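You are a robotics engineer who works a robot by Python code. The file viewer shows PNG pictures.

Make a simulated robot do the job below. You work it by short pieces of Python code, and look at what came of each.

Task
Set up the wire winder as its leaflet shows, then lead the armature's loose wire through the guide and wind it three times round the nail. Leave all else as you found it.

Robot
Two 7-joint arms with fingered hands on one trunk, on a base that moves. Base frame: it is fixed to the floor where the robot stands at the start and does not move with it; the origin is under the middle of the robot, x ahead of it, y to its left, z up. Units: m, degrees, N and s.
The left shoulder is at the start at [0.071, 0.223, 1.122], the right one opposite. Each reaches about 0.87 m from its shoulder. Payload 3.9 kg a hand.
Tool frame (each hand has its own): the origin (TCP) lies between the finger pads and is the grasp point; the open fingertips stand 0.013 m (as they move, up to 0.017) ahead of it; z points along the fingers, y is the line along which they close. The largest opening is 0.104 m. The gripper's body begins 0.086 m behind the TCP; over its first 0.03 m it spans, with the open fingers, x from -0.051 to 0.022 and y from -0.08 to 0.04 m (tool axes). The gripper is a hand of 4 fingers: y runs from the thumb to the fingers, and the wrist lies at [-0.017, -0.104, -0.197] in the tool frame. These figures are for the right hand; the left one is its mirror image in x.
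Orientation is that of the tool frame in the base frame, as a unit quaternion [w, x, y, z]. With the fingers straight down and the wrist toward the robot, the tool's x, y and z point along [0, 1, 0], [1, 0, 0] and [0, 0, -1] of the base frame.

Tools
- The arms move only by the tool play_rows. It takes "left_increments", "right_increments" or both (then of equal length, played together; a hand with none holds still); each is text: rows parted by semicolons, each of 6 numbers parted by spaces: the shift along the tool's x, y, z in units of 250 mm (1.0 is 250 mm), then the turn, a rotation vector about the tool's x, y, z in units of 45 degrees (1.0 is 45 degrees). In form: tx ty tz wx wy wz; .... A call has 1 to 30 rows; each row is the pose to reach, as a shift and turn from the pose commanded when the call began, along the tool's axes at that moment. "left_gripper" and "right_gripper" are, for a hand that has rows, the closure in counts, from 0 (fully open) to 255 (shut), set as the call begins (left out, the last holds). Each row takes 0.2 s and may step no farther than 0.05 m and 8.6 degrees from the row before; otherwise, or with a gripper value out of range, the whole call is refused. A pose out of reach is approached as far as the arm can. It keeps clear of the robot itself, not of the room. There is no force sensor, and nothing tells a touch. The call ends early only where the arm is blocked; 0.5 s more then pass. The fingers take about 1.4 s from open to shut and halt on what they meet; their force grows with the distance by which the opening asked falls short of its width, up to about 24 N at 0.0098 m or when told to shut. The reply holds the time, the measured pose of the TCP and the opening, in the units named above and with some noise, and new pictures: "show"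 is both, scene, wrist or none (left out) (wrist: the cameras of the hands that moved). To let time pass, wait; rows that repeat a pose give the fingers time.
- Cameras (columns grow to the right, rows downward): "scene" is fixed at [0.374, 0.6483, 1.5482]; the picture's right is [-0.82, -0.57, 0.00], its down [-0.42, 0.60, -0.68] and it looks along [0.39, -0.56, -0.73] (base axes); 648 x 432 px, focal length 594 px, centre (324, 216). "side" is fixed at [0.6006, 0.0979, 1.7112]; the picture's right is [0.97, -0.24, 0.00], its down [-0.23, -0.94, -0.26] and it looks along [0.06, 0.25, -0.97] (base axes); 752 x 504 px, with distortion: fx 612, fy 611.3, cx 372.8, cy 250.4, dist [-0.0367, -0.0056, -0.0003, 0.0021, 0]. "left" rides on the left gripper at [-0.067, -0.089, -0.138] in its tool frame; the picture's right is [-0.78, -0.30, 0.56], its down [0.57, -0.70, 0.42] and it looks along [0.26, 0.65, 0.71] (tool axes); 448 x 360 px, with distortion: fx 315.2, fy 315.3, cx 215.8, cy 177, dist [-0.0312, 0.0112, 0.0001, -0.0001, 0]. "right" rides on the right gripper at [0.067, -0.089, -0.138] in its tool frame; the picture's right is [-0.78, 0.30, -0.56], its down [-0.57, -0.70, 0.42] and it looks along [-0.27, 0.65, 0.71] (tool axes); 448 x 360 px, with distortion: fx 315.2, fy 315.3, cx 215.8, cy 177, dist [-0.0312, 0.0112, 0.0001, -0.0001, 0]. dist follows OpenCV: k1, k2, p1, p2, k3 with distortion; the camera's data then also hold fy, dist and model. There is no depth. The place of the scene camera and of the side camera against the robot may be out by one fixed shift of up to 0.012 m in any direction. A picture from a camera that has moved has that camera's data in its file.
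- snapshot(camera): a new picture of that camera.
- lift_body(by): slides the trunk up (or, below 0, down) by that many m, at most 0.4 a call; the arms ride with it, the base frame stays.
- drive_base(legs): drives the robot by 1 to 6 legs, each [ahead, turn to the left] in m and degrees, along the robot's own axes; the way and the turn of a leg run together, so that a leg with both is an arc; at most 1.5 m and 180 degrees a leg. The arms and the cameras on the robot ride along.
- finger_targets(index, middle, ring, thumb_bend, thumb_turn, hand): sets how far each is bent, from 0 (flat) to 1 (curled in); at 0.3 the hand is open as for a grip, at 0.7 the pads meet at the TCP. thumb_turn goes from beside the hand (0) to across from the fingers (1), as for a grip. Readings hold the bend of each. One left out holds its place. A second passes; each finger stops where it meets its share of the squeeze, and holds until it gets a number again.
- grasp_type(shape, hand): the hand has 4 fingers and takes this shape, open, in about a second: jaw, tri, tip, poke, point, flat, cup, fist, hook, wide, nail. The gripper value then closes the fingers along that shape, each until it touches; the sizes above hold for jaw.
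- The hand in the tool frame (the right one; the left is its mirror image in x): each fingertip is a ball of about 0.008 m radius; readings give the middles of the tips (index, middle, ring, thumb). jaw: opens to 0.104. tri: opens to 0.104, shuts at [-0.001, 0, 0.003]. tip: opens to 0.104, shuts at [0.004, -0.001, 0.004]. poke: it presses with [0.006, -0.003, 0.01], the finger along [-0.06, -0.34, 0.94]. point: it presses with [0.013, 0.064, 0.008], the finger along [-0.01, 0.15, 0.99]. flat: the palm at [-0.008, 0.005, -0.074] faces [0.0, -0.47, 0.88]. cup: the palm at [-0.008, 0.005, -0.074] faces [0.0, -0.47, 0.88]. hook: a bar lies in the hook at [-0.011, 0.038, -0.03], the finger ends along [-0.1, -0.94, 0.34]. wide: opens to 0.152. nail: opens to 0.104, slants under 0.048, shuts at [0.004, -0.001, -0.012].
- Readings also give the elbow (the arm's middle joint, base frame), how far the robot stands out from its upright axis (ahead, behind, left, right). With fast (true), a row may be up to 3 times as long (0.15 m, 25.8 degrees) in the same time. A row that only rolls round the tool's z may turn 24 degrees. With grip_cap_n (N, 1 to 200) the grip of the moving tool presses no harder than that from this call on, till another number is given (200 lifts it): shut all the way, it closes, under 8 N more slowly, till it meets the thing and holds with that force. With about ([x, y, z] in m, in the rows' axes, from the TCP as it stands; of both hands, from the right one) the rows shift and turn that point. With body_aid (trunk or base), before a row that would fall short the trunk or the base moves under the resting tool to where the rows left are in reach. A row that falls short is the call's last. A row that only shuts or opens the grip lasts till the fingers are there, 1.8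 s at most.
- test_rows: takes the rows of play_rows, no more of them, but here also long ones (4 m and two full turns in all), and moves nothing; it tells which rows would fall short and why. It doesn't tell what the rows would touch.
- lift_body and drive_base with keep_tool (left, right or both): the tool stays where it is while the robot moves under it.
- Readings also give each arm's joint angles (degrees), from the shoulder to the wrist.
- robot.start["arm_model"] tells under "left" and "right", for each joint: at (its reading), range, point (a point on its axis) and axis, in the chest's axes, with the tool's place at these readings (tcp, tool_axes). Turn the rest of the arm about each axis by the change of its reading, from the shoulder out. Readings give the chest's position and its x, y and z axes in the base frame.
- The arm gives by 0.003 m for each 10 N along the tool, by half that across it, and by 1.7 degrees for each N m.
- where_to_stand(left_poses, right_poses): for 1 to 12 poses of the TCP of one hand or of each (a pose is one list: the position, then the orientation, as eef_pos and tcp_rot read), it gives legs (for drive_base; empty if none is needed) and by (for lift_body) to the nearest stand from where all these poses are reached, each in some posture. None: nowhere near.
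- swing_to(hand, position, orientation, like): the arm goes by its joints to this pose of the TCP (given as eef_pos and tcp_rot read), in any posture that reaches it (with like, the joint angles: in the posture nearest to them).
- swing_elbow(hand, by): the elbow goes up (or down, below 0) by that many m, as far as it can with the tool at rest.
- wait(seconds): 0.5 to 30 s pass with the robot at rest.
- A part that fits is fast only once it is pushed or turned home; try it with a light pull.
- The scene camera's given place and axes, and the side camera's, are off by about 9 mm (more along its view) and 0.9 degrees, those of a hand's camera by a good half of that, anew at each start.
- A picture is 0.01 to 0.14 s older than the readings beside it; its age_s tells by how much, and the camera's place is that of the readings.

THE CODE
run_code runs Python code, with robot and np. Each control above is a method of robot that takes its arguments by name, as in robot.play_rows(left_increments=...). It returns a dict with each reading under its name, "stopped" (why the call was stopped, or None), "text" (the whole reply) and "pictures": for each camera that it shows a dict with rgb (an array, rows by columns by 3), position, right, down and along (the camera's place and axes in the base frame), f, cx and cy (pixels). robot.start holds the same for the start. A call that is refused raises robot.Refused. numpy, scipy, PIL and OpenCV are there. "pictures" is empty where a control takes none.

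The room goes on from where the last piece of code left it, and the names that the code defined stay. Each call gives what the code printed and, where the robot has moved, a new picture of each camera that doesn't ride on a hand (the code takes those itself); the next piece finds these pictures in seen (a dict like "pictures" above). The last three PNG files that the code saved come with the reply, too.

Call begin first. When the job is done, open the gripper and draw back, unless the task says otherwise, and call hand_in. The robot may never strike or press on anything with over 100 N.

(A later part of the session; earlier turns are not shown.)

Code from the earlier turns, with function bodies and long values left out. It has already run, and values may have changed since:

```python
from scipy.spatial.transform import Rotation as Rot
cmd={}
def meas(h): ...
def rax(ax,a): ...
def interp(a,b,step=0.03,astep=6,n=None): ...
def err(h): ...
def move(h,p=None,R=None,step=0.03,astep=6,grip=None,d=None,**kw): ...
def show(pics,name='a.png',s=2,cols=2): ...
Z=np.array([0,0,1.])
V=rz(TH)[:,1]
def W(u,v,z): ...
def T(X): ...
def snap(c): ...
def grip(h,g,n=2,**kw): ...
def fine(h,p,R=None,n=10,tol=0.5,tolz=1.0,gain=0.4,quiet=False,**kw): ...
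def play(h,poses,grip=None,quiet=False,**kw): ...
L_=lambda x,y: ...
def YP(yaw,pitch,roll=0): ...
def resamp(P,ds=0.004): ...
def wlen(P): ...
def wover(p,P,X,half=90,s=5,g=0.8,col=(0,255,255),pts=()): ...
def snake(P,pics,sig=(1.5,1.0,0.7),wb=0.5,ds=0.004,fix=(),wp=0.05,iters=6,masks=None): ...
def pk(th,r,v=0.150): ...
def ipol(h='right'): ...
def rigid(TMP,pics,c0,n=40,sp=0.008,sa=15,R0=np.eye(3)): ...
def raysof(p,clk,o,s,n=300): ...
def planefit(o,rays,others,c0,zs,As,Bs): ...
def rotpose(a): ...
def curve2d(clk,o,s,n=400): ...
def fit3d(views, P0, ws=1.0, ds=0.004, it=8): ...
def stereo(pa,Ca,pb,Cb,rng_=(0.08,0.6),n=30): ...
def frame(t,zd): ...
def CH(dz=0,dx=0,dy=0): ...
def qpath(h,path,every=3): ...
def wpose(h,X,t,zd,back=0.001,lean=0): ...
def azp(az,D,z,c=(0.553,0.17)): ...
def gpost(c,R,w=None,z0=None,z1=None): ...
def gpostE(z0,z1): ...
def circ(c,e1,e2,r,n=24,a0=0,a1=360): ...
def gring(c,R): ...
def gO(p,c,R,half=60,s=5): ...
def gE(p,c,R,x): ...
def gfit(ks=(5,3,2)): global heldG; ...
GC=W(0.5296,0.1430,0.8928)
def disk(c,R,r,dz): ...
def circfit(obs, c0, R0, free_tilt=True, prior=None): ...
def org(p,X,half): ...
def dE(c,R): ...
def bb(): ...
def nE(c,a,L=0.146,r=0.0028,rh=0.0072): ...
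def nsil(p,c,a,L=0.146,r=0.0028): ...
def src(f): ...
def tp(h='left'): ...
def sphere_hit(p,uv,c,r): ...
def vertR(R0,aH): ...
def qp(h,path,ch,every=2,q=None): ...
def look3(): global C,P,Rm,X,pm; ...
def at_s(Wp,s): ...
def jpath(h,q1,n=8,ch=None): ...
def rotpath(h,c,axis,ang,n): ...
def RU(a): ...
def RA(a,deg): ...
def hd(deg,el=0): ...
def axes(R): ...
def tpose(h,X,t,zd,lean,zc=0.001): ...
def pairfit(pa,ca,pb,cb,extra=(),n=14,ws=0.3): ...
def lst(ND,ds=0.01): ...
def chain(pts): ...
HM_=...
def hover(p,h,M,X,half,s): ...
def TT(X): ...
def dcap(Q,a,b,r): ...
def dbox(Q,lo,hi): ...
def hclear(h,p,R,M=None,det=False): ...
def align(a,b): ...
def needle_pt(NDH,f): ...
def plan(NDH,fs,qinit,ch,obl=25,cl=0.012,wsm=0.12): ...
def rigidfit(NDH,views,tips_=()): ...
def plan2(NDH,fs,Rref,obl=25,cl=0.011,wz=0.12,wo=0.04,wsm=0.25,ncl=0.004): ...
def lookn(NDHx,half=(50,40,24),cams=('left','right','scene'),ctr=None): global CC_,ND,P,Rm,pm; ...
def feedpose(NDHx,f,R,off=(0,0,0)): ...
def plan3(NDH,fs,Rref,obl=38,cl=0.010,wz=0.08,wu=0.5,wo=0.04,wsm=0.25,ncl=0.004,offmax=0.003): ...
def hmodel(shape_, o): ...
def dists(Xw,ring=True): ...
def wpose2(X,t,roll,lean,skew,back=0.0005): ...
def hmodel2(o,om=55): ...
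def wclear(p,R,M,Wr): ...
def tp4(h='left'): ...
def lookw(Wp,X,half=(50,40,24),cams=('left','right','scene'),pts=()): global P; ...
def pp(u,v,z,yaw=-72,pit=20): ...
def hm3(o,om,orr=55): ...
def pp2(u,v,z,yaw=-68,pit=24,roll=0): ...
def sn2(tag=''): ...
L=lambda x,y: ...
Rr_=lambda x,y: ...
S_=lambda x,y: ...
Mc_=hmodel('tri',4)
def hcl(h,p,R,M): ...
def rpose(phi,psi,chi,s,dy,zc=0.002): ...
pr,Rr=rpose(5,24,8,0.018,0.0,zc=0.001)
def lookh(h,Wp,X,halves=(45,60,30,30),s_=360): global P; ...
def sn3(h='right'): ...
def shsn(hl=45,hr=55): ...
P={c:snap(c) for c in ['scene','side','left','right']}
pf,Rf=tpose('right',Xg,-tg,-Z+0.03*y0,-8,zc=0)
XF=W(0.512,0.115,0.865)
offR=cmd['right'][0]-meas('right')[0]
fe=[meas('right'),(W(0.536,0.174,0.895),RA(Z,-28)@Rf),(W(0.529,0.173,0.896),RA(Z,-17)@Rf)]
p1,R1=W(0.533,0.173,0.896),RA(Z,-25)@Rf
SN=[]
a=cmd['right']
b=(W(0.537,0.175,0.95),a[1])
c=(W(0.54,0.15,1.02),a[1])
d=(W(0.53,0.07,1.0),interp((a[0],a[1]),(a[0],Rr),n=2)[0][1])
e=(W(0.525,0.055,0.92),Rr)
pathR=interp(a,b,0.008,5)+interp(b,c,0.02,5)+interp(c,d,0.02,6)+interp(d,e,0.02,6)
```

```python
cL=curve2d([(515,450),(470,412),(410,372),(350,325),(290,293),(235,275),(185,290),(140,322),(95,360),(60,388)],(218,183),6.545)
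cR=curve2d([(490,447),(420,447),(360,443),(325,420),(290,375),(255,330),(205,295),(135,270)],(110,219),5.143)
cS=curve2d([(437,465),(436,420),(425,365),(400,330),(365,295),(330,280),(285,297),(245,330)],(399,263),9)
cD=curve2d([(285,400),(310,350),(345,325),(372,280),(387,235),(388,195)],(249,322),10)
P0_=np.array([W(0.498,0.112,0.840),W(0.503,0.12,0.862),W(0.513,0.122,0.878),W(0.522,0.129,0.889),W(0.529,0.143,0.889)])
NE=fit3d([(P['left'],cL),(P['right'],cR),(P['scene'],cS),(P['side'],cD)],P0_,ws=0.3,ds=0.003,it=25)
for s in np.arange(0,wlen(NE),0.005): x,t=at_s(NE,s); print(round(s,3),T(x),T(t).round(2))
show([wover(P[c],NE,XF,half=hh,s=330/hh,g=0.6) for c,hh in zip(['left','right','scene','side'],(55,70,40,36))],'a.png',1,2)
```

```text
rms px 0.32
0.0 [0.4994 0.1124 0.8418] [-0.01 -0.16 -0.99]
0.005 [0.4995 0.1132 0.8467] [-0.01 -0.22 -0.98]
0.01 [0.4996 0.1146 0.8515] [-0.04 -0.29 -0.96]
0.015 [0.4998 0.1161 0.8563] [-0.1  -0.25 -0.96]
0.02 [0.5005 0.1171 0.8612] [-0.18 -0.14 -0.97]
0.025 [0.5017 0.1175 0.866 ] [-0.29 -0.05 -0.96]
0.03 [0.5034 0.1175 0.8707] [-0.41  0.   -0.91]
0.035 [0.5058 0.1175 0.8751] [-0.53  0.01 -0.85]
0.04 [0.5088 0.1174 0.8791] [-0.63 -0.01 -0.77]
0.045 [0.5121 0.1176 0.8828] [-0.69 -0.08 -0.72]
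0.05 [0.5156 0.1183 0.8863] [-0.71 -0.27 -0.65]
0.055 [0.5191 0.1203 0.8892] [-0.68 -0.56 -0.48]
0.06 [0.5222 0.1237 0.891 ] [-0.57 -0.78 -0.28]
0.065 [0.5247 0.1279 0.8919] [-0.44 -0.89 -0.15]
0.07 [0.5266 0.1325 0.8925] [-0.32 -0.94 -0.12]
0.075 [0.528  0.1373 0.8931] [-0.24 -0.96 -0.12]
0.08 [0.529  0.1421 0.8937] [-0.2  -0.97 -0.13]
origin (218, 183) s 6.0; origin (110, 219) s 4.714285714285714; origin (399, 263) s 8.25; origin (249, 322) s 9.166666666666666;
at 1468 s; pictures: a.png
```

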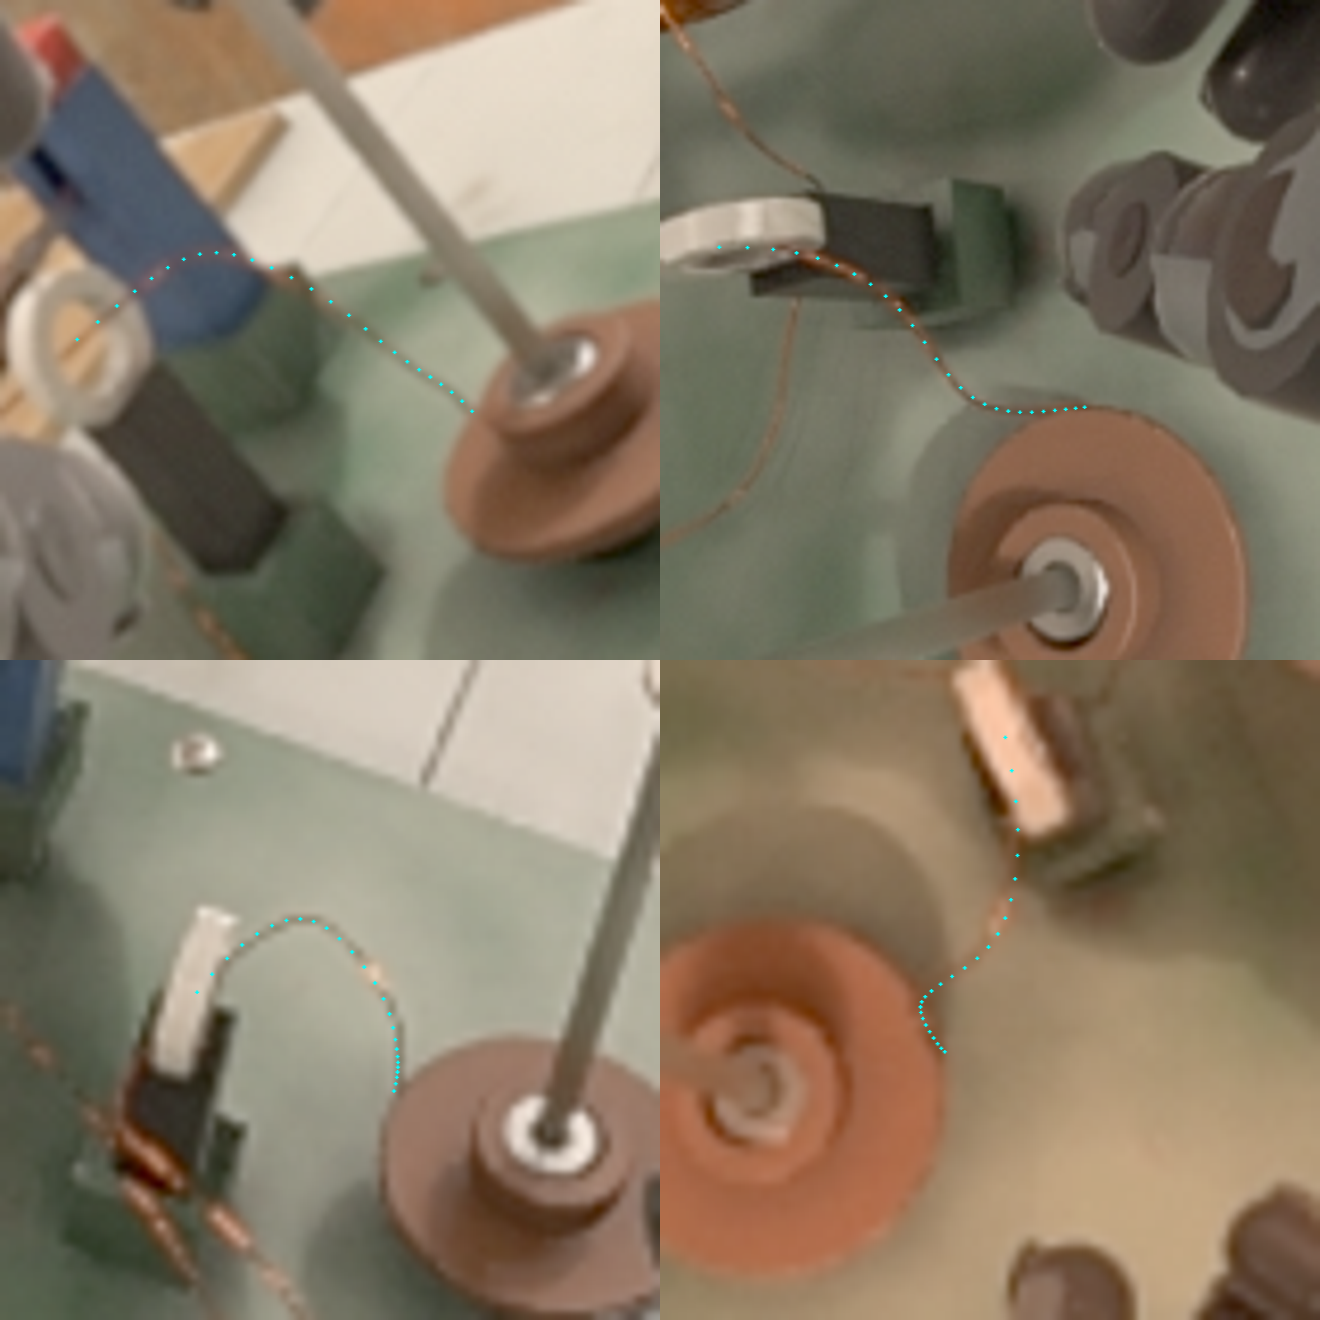

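```python
res=[]
Mo_=hmodel('tri',13); NEf=resamp(NE,0.001)
for s in (0.036,0.040,0.044,0.048,0.052):
    Xa=at_s(NE,s-0.011)[0]; Xb=at_s(NE,s+0.008)[0]; Xc=at_s(NE,s)[0]; t_=(Xb-Xa)/np.linalg.norm(Xb-Xa)
    f1=V-(V@t_)*t_; f1/=np.linalg.norm(f1); f2=np.cross(t_,f1)
    for phi in range(-45,50,5):
        z=np.cos(np.radians(phi))*f1+np.sin(np.radians(phi))*f2
        for psi in (-20,-10,0,10,20):
            for chi in (-10,-5,0,5,10):
                R=np.stack([t_,np.cross(z,t_),z],1)@rax((0,0,1),psi)@rax((0,1,0),chi)
                p=Xc-R@np.array([0,0,0.0])
                a=hcl('right',p,R,Mo_); b=hcl('right',p,R,Mc_)
                res.append((round(min(min(a.values()),min(b.values()))-0.1*abs(chi)-0.03*abs(psi),1),s,phi,psi,chi,T(R[:,2]).round(2),{k:round(v) for k,v in a.items()},round(b['guide']),p,R))
res.sort(key=lambda r:-r[0])
for r_ in res[:14]: print(r_[:-2])
```

```text
(np.float64(7.5), 0.04, -15, 20, -10, array([ 0.05,  0.96, -0.26]), {'arm': 42, 'post': 28, 'nail': 12, 'plate': 10, 'guide': 11}, 9)
(np.float64(7.4), 0.04, -20, 20, -10, array([ 0.12,  0.94, -0.31]), {'arm': 44, 'post': 31, 'nail': 9, 'plate': 12, 'guide': 12}, 10)
(np.float64(7.3), 0.04, -15, 20, -5, array([ 0.12,  0.97, -0.22]), {'arm': 45, 'post': 31, 'nail': 10, 'plate': 8, 'guide': 11}, 9)
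(np.float64(7.1), 0.04, -15, 10, -10, array([ 0.07,  0.96, -0.29]), {'arm': 36, 'post': 25, 'nail': 9, 'plate': 13, 'guide': 10}, 8)
(np.float64(7.1), 0.044, -20, 20, 0, array([ 0.21,  0.94, -0.28]), {'arm': 46, 'post': 34, 'nail': 10, 'plate': 13, 'guide': 12}, 8)
(np.float64(7.0), 0.04, -10, 0, -5, array([ 0.07,  0.98, -0.19]), {'arm': 31, 'post': 21, 'nail': 8, 'plate': 8, 'guide': 8}, 8)
(np.float64(6.9), 0.044, -20, 20, 5, array([ 0.29,  0.93, -0.23]), {'arm': 48, 'post': 36, 'nail': 8, 'plate': 9, 'guide': 12}, 8)
(np.float64(6.8), 0.04, -10, 10, -10, array([-0.  ,  0.97, -0.24]), {'arm': 34, 'post': 22, 'nail': 11, 'plate': 10, 'guide': 9}, 8)
(np.float64(6.8), 0.044, -25, 20, -5, array([ 0.2 ,  0.91, -0.37]), {'arm': 45, 'post': 34, 'nail': 8, 'plate': 15, 'guide': 12}, 8)
(np.float64(6.7), 0.04, -15, 10, -5, array([ 0.13,  0.96, -0.23]), {'arm': 38, 'post': 27, 'nail': 7, 'plate': 9, 'guide': 11}, 9)
(np.float64(6.6), 0.04, -10, 0, -10, array([ 0.02,  0.97, -0.26]), {'arm': 29, 'post': 19, 'nail': 8, 'plate': 11, 'guide': 8}, 8)
(np.float64(6.6), 0.044, -15, 20, 0, array([ 0.15,  0.96, -0.22]), {'arm': 45, 'post': 31, 'nail': 12, 'plate': 11, 'guide': 12}, 7)
(np.float64(6.5), 0.044, -20, 10, 0, array([ 0.21,  0.94, -0.28]), {'arm': 39, 'post': 29, 'nail': 7, 'plate': 15, 'guide': 11}, 7)
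(np.float64(6.4), 0.04, -20, 20, -5, array([ 0.19,  0.94, -0.27]), {'arm': 47, 'post': 34, 'nail': 7, 'plate': 10, 'guide': 13}, 10)
at 1468 s; pictures: none, as the robot has not moved
```

```python
def arcpose(s,phi,psi,chi,zc=0.0):
    Xa=at_s(NE,s-0.011)[0]; Xb=at_s(NE,s+0.008)[0]; Xc=at_s(NE,s)[0]; t_=(Xb-Xa)/np.linalg.norm(Xb-Xa)
    f1=V-(V@t_)*t_; f1/=np.linalg.norm(f1); f2=np.cross(t_,f1)
    z=np.cos(np.radians(phi))*f1+np.sin(np.radians(phi))*f2
    R=np.stack([t_,np.cross(z,t_),z],1)@rax((0,0,1),psi)@rax((0,1,0),chi)
    return Xc-R@np.array([0,0,zc]),R
pr,Rr=arcpose(0.041,-16,8,-3)
print(T(pr),[T(Rr[:,i]).round(2) for i in range(3)])
print(np.round((NE[6:22:1]-pr)@Rr*1000,1).tolist())
for d in (0,0.015,0.03,0.05): print(d,hclear('right',pr-d*Rr[:,2],Rr,hmodel('tri',14),True))
Rp=YP(12,8)
def slerp(Ra,Rb,f): return Ra@Rot.from_rotvec(f*Rot.from_matrix(Ra.T@Rb).as_rotvec()).as_matrix()
pullR=[(pr,Rr),(W(0.514,0.098,0.892),slerp(Rr,Rp,0.3)),(W(0.515,0.068,0.897),slerp(Rr,Rp,0.65)),(W(0.505,0.03,0.898),slerp(Rr,Rp,0.9)),(W(0.465,-0.04,0.898),Rp),(W(0.41,-0.12,0.898),Rp)]
pp_=sum([interp(a,b,0.015,6) for a,b in zip(pullR[:-1],pullR[1:])],[])
print([round(hclear('right',p,R,HM_)*1000) for p,R in pp_])
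app=interp(cmd['right'],(pr-0.055*Rr[:,2],Rr),0.015,5)+interp((pr-0.055*Rr[:,2],Rr),(pr-0.028*Rr[:,2],Rr),0.01,5)
print([round(hclear('right',p,R,hmodel('tri',15))*1000) for p,R in app])
qpath('right',app+[(pr,Rr)]+pp_,3)
```

```text
[0.5094 0.1175 0.8799] [array([0.72, 0.04, 0.69]), array([ 0.67, -0.28, -0.68]), array([ 0.16,  0.96, -0.23])]
[[-22.6, 9.4, 2.5], [-20.4, 7.7, 2.5], [-17.9, 5.9, 2.3], [-15.2, 4.2, 1.9], [-12.0, 2.7, 1.4], [-8.6, 1.5, 0.9], [-5.0, 0.6, 0.4], [-1.2, 0.1, 0.1], [2.5, -0.2, -0.1], [6.0, -0.3, -0.1], [9.2, -0.4, 0.4], [12.0, -0.6, 1.2], [14.5, -0.6, 2.7], [16.6, -0.7, 4.7], [18.4, -0.7, 7.2], [20.0, -0.8, 10.1]]
0 {'arm': 38, 'post': 26, 'nail': 6, 'plate': 10, 'guide': 11}
0.015 {'arm': 42, 'post': 29, 'nail': 12, 'plate': 13, 'guide': 23}
0.03 {'arm': 48, 'post': 35, 'nail': 18, 'plate': 17, 'guide': 36}
0.05 {'arm': 57, 'post': 45, 'nail': 31, 'plate': 21, 'guide': 54}
[10, 12, 14, 17, 15, 14, 13, 13, 13, 13, 15, 19, 23, 28, 33, 38, 49, 61, 61, 62, 62, 62, 62, 62, 63, 64, 68, 73, 80]
[27, 30, 34, 37, 30, 23, 21, 18, 16]
0 [ 27.  22. -67.  84.  20. -30. 117.] 0.0 0.126
3 [ 20.  18. -63.  82.  19. -25. 122.] 0.0 0.115
6 [ 15.  14. -60.  79.  17. -21. 124.] 0.0 0.095
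9 [ 16.   5. -59.  68.  14. -19. 124.] 0.0 0.074
12 [ 22.   9. -64.  73.  11. -27. 119.] 0.0 0.072
15 [ 27.  13. -69.  77.   8. -35. 113.] 0.0 0.071
18 [ 32.  16. -74.  80.   6. -41. 106.] 0.0 0.066
21 [ 36.  18. -79.  82.   3. -47. 100.] 0.0 0.062
24 [ 39.  21. -84.  86.  -1. -51.  94.] 0.0 0.065
27 [ 39.  27. -86.  91.  -5. -54.  91.] 0.0 0.087
30 [ 38.  33. -88.  98.  -9. -55.  89.] 0.0 0.121
33 [ 35.  40. -89. 103. -13. -54.  90.] 0.0 0.159
36 [ 33.  47. -90. 108. -17. -52.  92.] 0.0 0.196
38 [ 31.  52. -90. 111. -20. -51.  93.] 0.0 0.209
at 1468 s; pictures: none, as the robot has not moved
```

```python
r=play('right',app)
grip('right',218,2); print(tp('right'))
r=fine('right',pr-0.012*Rr[:,2],Rr,step=0.005,n=5)
XF=pr
lookh('right',NE,XF,halves=(45,55,30,30))
```

```text
right uvz [0.5052 0.0936 0.8863] err mm [0.3 3.  0.1] deg [0.  0.2 0.1] w 0.0112
[[7.9, 15.8, 4.0], [-11.2, 15.1, 4.3], [-1.4, -15.8, 3.1]]
right uvz [0.5066 0.1054 0.8825] off [-0.8 -0.6 -0.1] [ 0.25  0.02 -0.13] w 0.0153 it 4
origin (220, 183) s 8.0; origin (154, 192) s 6.545454545454546; origin (412, 269) s 12.0; origin (251, 326) s 12.0;
at 1474 s; pictures: scene, side, a.png
```

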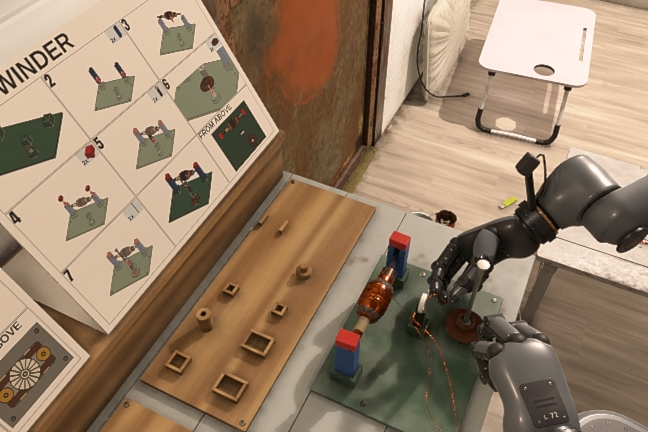

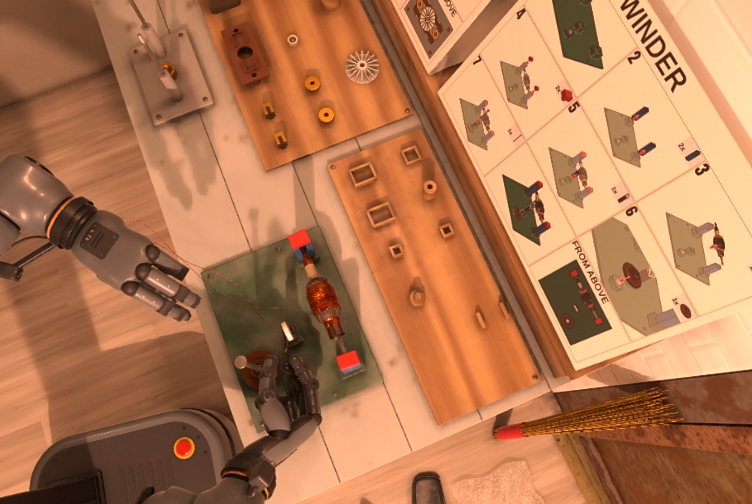

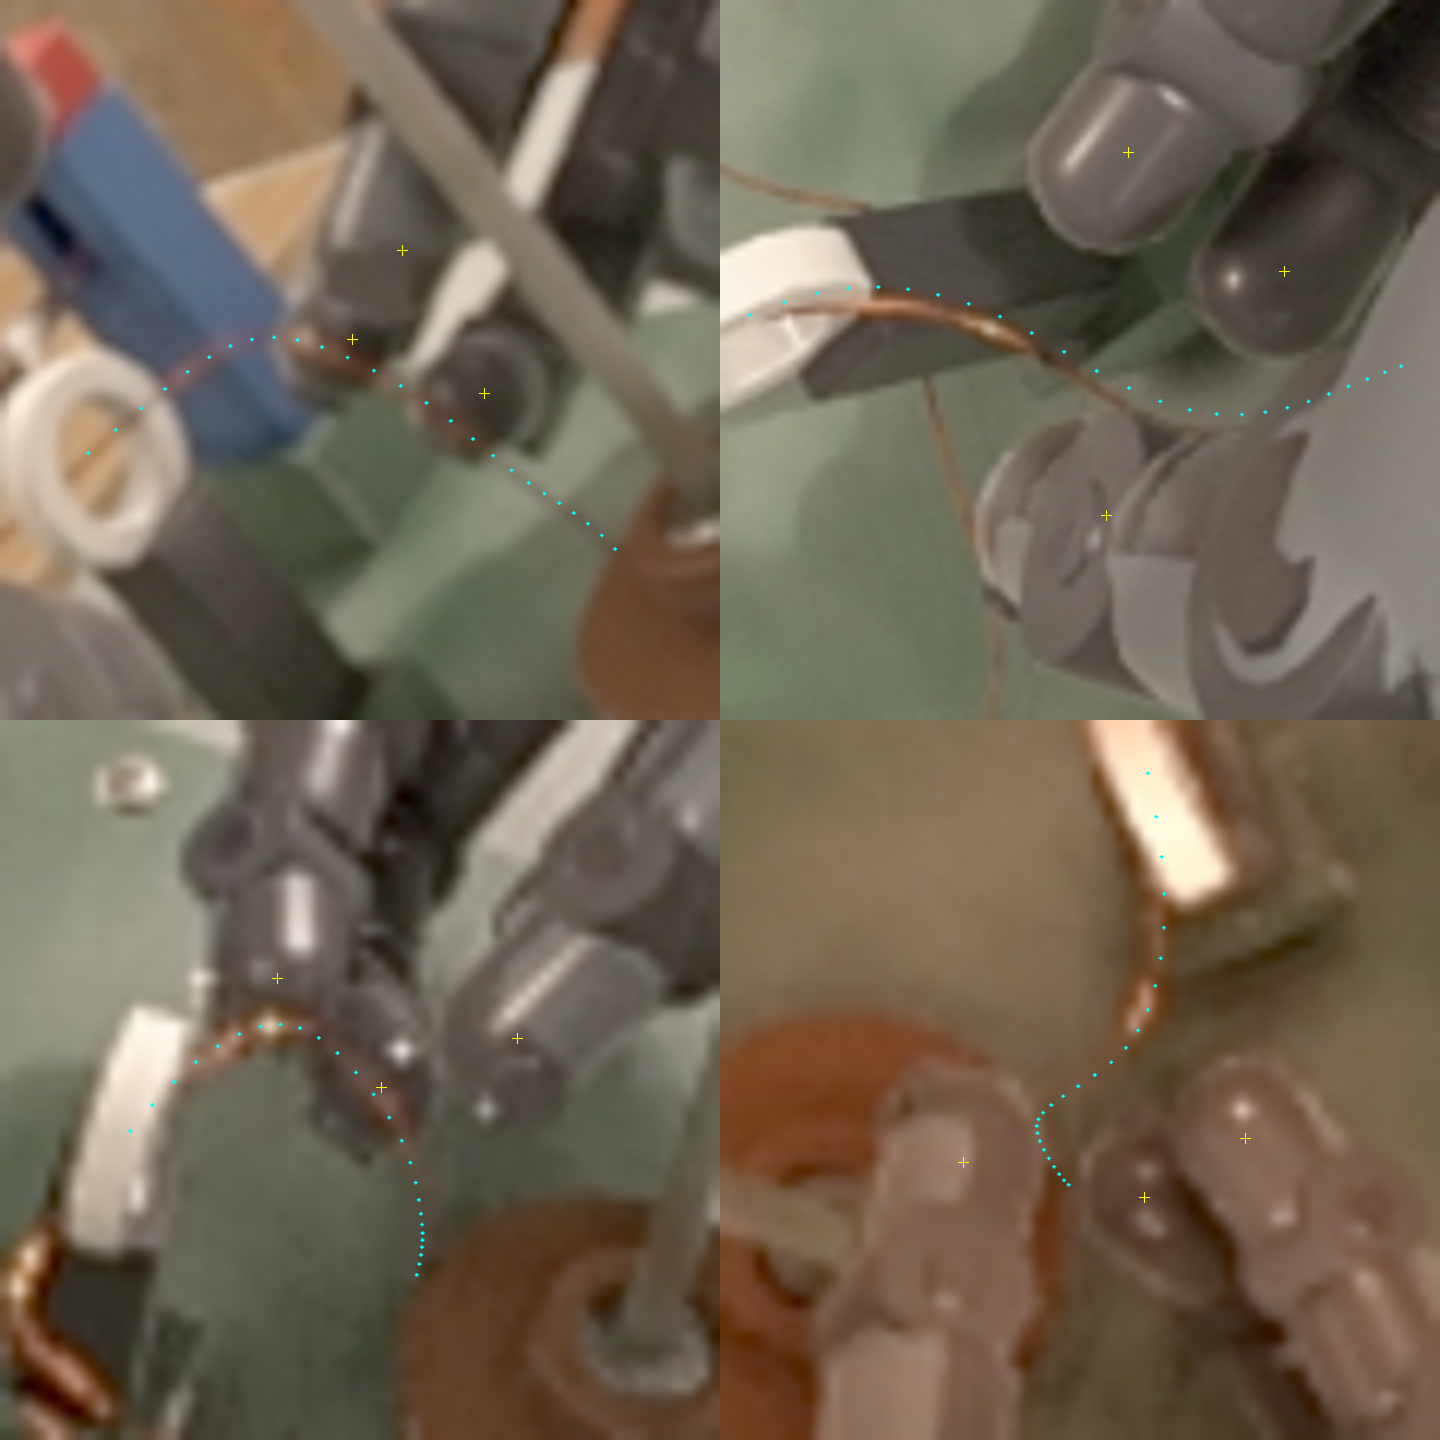

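```python
SN=[]
r=fine('right',pr,Rr,step=0.004,n=4); sn3()
grip('right',255,5,grip_cap_n=6); print(tp('right')); sn3()
grip('right',255,3,grip_cap_n=6); print(tp('right'),err('right')); sn3()
shsn(45,70)
```

```text
right uvz [0.5086 0.1173 0.8802] off [-0.9 -0.1  0.3] [-0.06  0.51  0.1 ] w 0.0153 it 3
[[7.4, 1.5, 2.7], [-10.9, 0.4, 4.0], [-1.3, -5.6, 4.7]]
[[7.4, 1.5, 2.7], [-10.9, 0.4, 4.0], [-1.3, -5.6, 4.7]] (array([ 0.2126,  1.0169, -0.3144]), array([ 0.0066,  0.2848, -0.2112]))
origin (220, 183) s 4.888888888888889; origin (221, 183) s 4.888888888888889; origin (221, 183) s 4.888888888888889; origin (150, 173) s 3.142857142857143; origin (150, 173) s 3.142857142857143; origin (150, 174) s 3.142857142857143;
at 1479 s; pictures: scene, side, a.png
```

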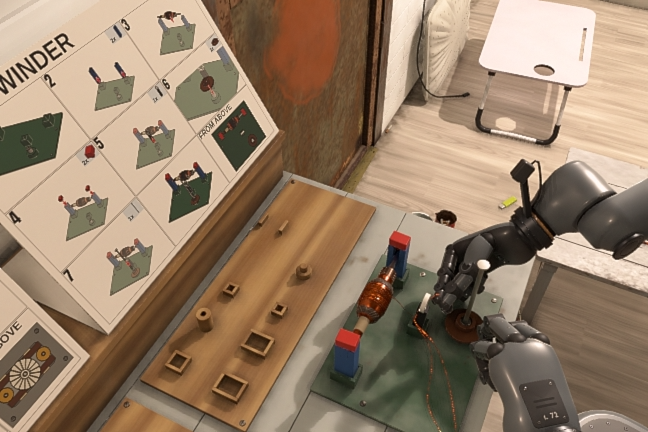

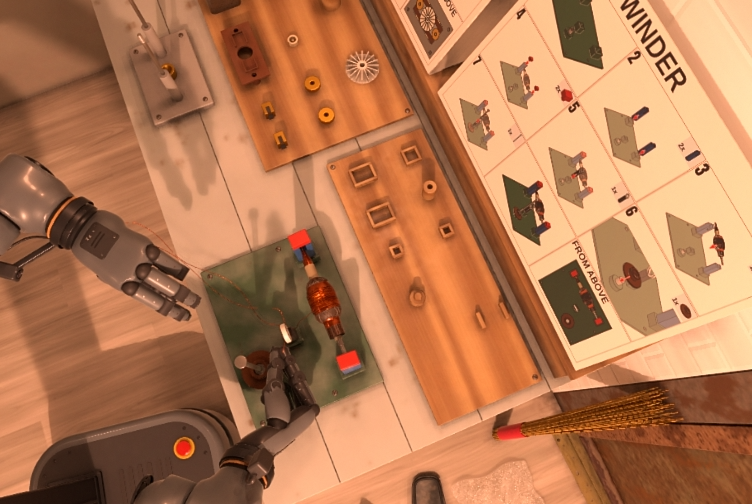

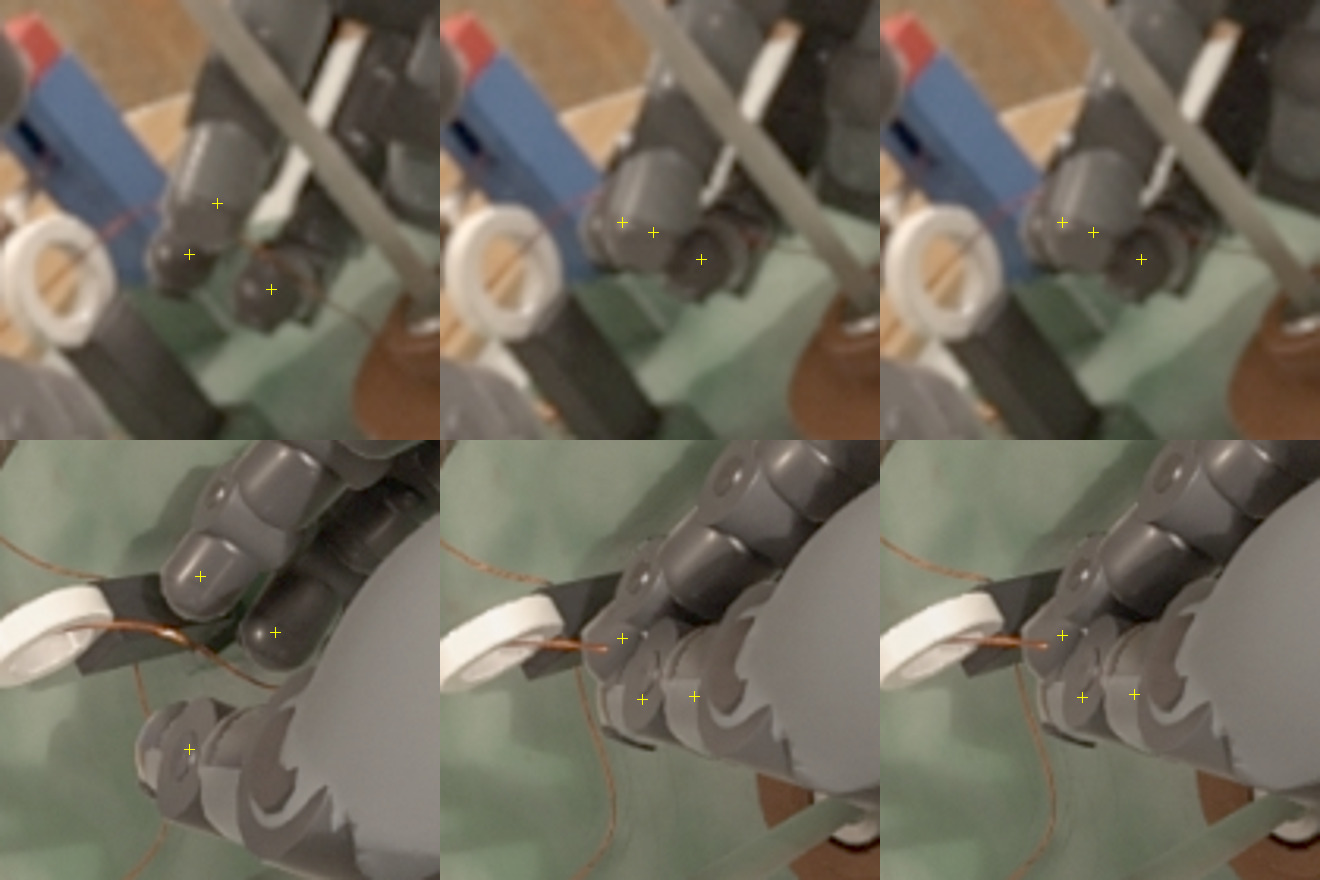

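```python
r=move('left',W(0.395,0.275,0.96),YP(-50,40),step=0.03)
SN=[]; offR=cmd['right'][0]-pr
for a,b in zip(pullR[:2],pullR[1:3]):
    r=play('right',[(p+offR,R) for p,R in interp(a,b,0.005,4)]); sn3(); print(tp('right'))
show([wover(s[1],None,W(0.52,0.125,0.89),half=60,s=5.5,g=0.6) for s in SN]+[wover(s[2],None,(140,235),half=125,s=2.64,g=0.6) for s in SN],'a.png',1,2)
```

```text
left uvz [0.3954 0.275  0.9611] err mm [ 0.4 -0.   1.1] deg [ 0.2 -0.1 -0.3] w 0.0283
right uvz [0.5138 0.1006 0.8924] err mm [ 1.   3.6 -0.2] deg [ 0.   0.1 -0.1] w 0.0
[[7.4, 1.5, 2.7], [-11.0, -1.8, 3.4], [-1.3, -5.6, 4.7]]
right uvz [0.514  0.0696 0.8962] err mm [ 0.2  2.6 -1.4] deg [-0.4 -0.1  0.1] w 0.0
[[7.4, 1.5, 2.7], [-11.0, -1.8, 3.4], [-1.3, -5.6, 4.7]]
origin (210, 148) s 5.5; origin (210, 148) s 5.5; origin (15, 110) s 2.64; origin (15, 110) s 2.64;
at 1485 s; pictures: scene, side, a.png
```

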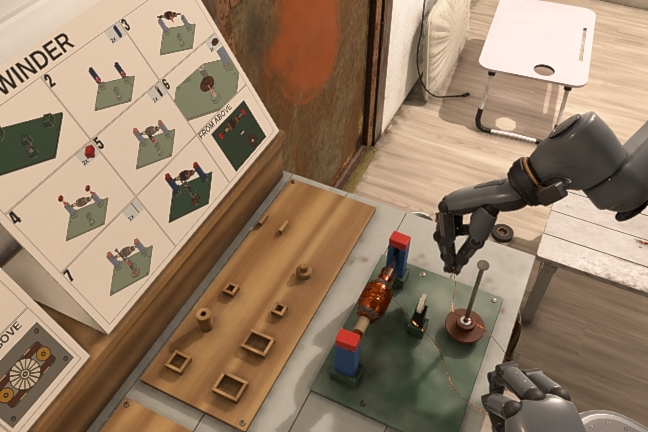

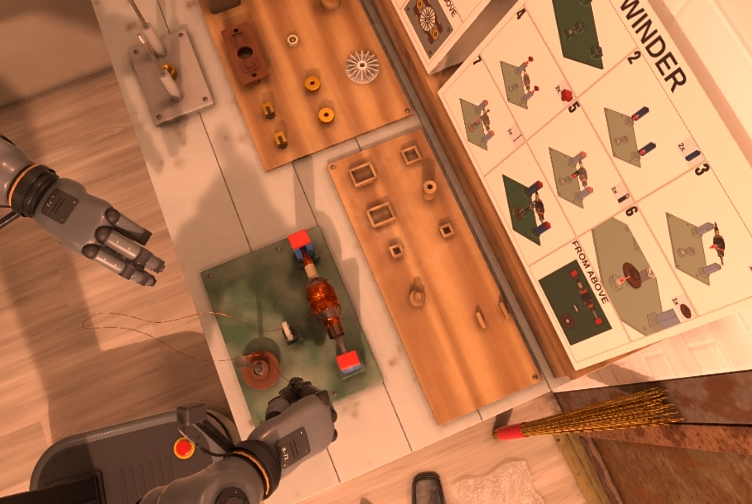

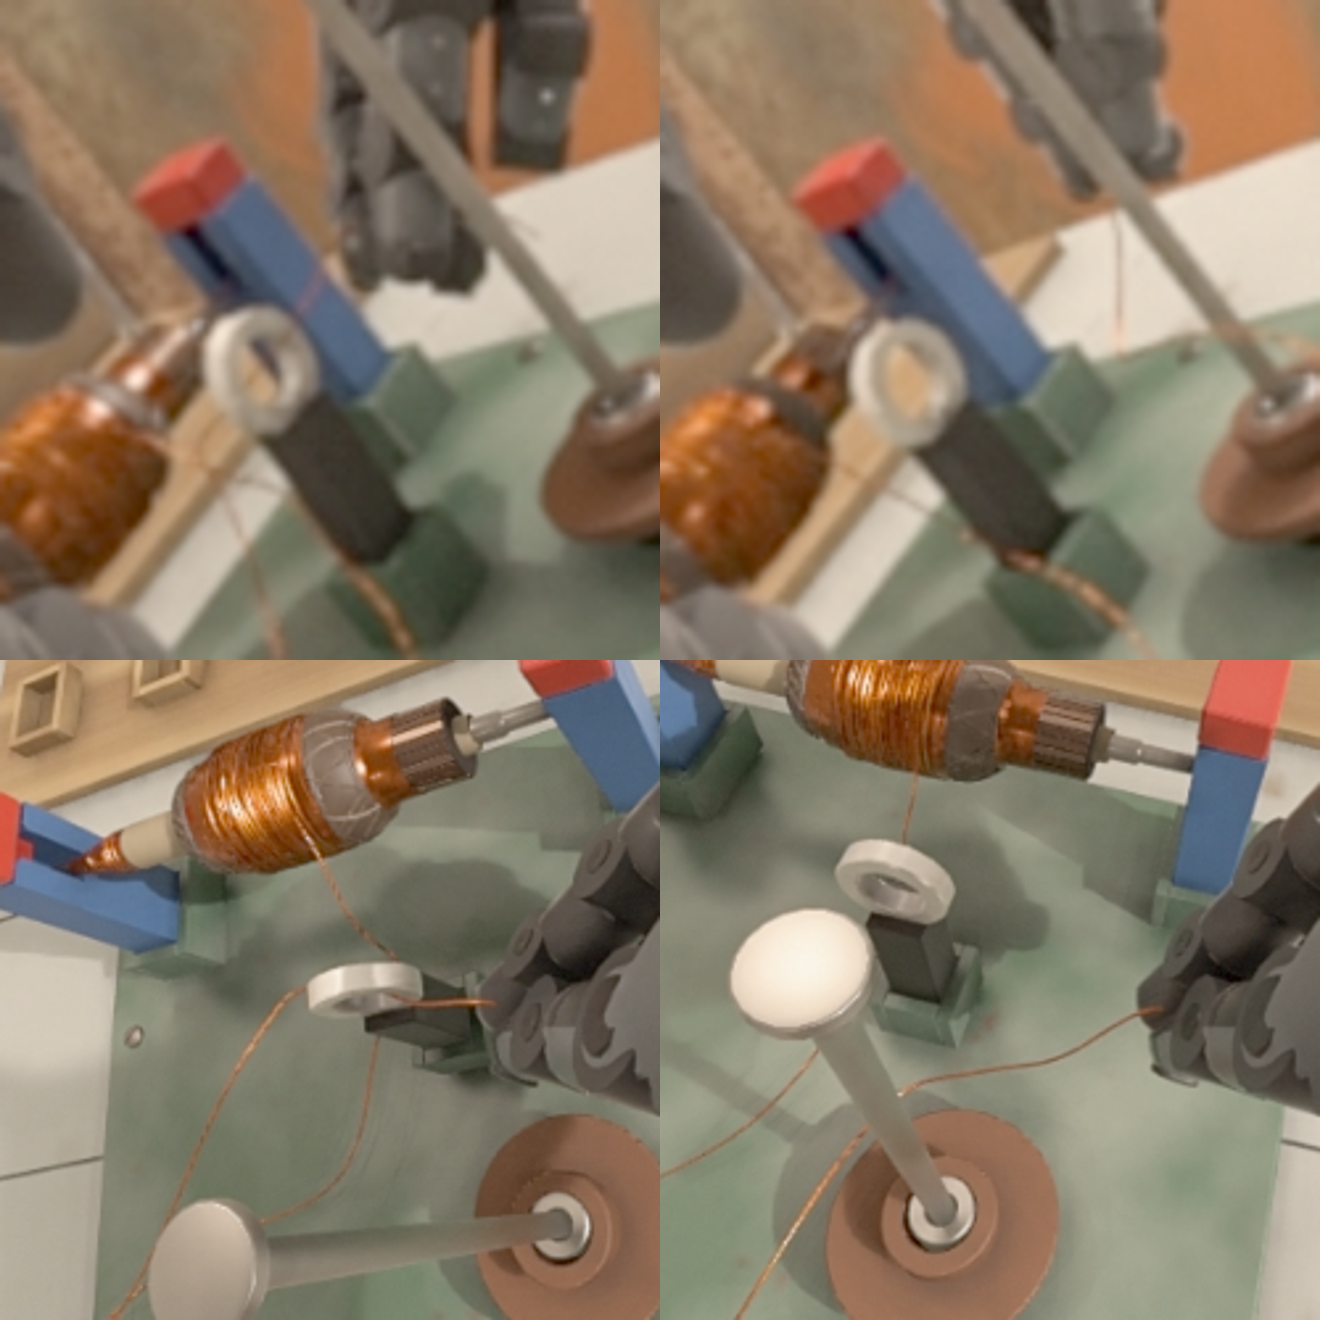

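```python
P={c:snap(c) for c in ['scene','side','left','right']}
ringpts=np.array([W(0.5296+du,0.143+rr*np.cos(a),0.8928+rr*np.sin(a)) for du in (-0.0033,) for rr in (0.007,0.0123) for a in np.linspace(0,2*np.pi,16,endpoint=False)])
show([wover(P[c],ringpts,GC-0.015*Z,half=hh,s=330/hh,g=0.7) for c,hh in zip(['left','right','scene','side'],(36,50,24,24))],'a.png',1,2)
show([P['left'],P['right']],'b.png',1.8,2)
print(T(GC))
```

```text
origin (227, 191) s 9.166666666666666; origin (61, 156) s 6.6; origin (397, 285) s 13.75; origin (264, 308) s 13.75; [0.5296 0.143  0.8928]
at 1485 s; pictures: a.png, b.png
```

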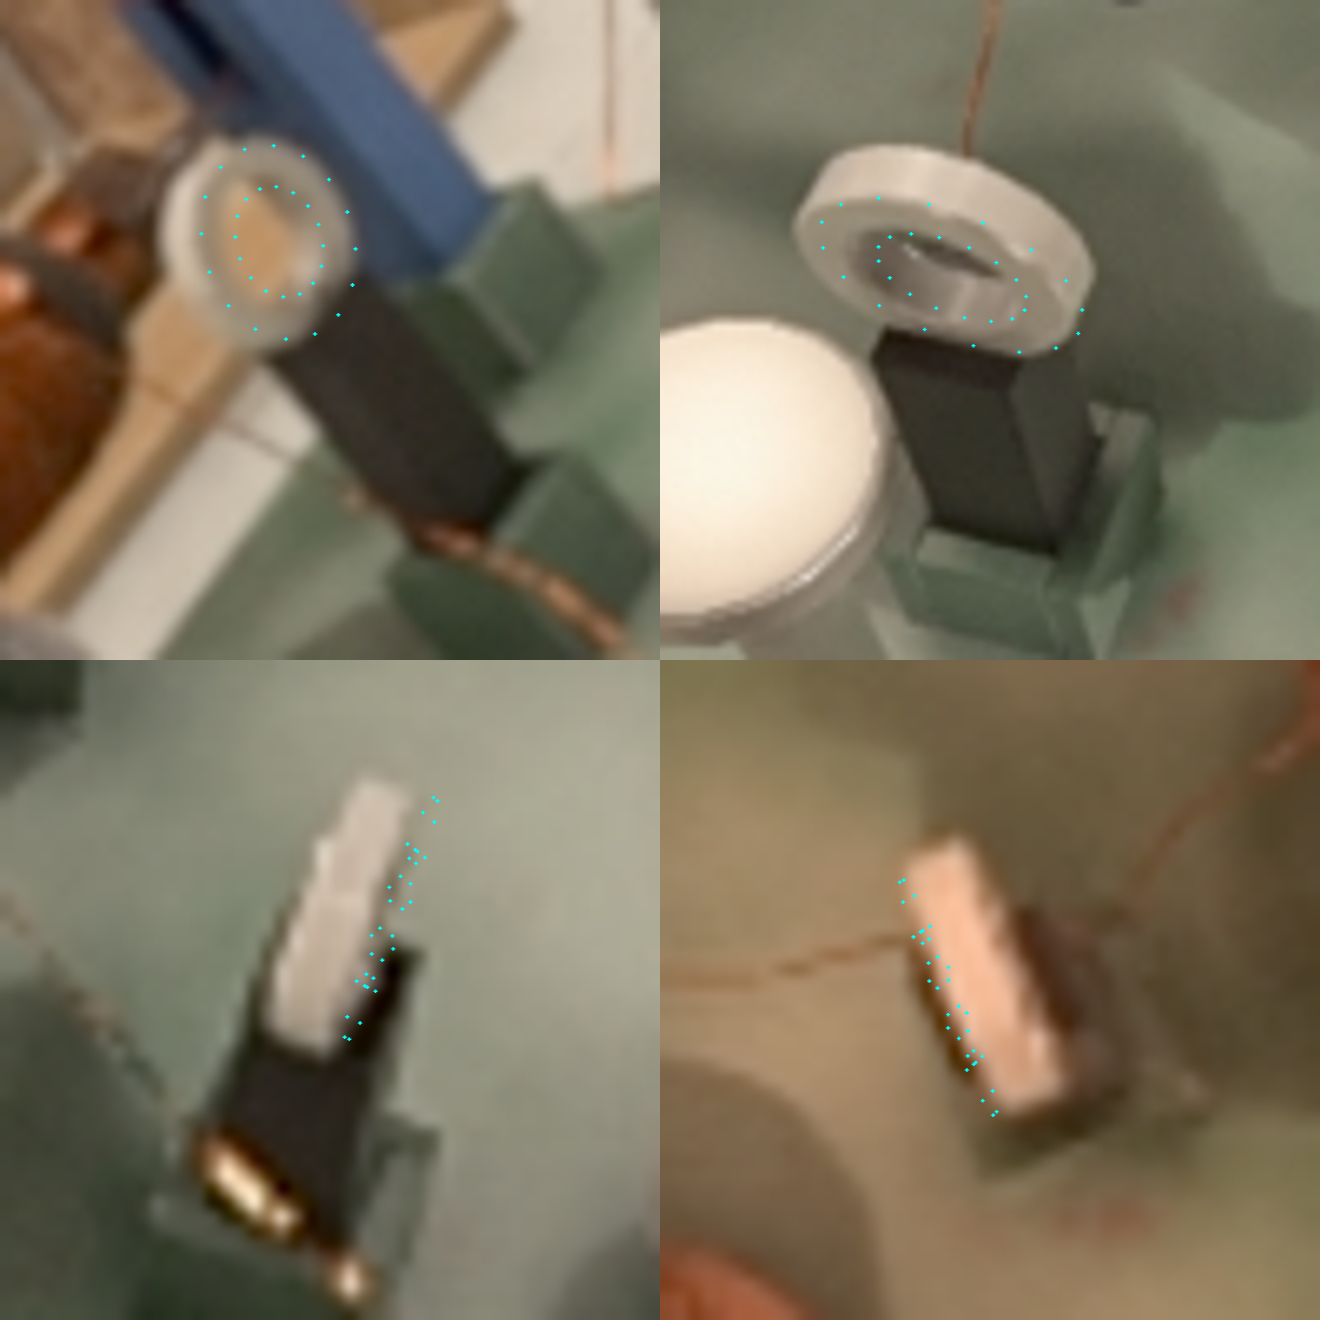

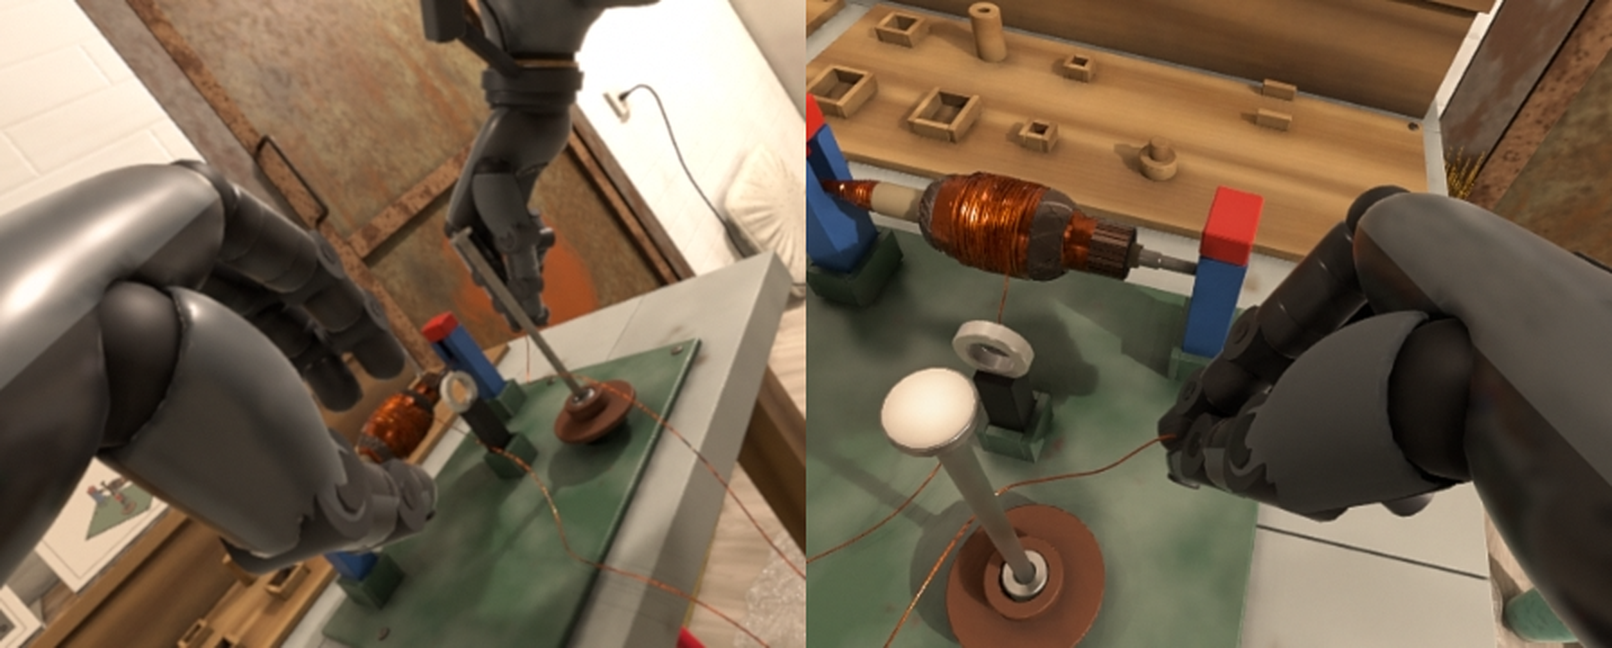

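```python
pathL=interp(cmd['left'],(W(0.40,0.37,1.10),YP(-70,40)),0.025,5); qpath('left',pathL,3)
r=play('left',pathL)
R0=cmd['right'][1]; print([T(R0[:,i]).round(2) for i in range(3)])
Rh=YP(20,20,0)
wp=[cmd['right'],(W(0.524,0.088,0.945),R0),(W(0.526,0.15,0.995),R0),(W(0.50,0.17,1.06),R0),(W(0.45,0.14,1.08),R0)]
pathR=sum([interp(a,b,0.012,5) for a,b in zip(wp[:-1],wp[1:])],[])
print([round(hclear('right',p,R,HM_)*1000) for p,R in pathR]); qpath('right',pathR,5)
r=play('right',pathR[:12])
P={c:snap(c) for c in ['scene','side','left','right']}
show([P['left'],P['right']],'b.png',1.8,2)
```

```text
0 [ 12.  97. -87. 111.  52.  57.  -2.] 0.0 0.117
3 [ 14. 106. -87. 107.  38.  66.  13.] 0.0 0.117
6 [ 16. 111. -85. 100.  27.  77.  25.] 0.0 0.146
left uvz [0.3999 0.3707 1.1021] err mm [-0.1  0.7  2.1] deg [ 0.1  0.  -0.2] w 0.0283
[array([0.14, 0.88, 0.46]), array([ 0.99, -0.12, -0.08]), array([-0.02,  0.46, -0.89])]
[18, 22, 24, 28, 27, 22, 19, 19, 22, 27, 34, 41, 43, 46, 50, 56, 63, 70, 78, 77, 76, 77, 79, 82, 86]
0 [ 36.  18. -77.  83.   5. -46. 102.] 0.0 0.071
5 [ 40.  16. -76.  86.   9. -53. 100.] 0.0 0.096
10 [ 44.  10. -75.  85.  11. -58. 101.] 0.0 0.109
15 [ 46.   8. -74.  90.  12. -66. 101.] 0.0 0.149
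20 [ 46.  10. -73.  99.  12. -73. 102.] 0.0 0.188
24 [ 43.  14. -73. 109.  10. -78. 103.] 0.0 0.212
right uvz [0.5267 0.1522 0.9943] err mm [ 0.7  2.2 -0.7] deg [-0.4  0.1 -0. ] w 0.0
at 1490 s; pictures: scene, side, b.png
```

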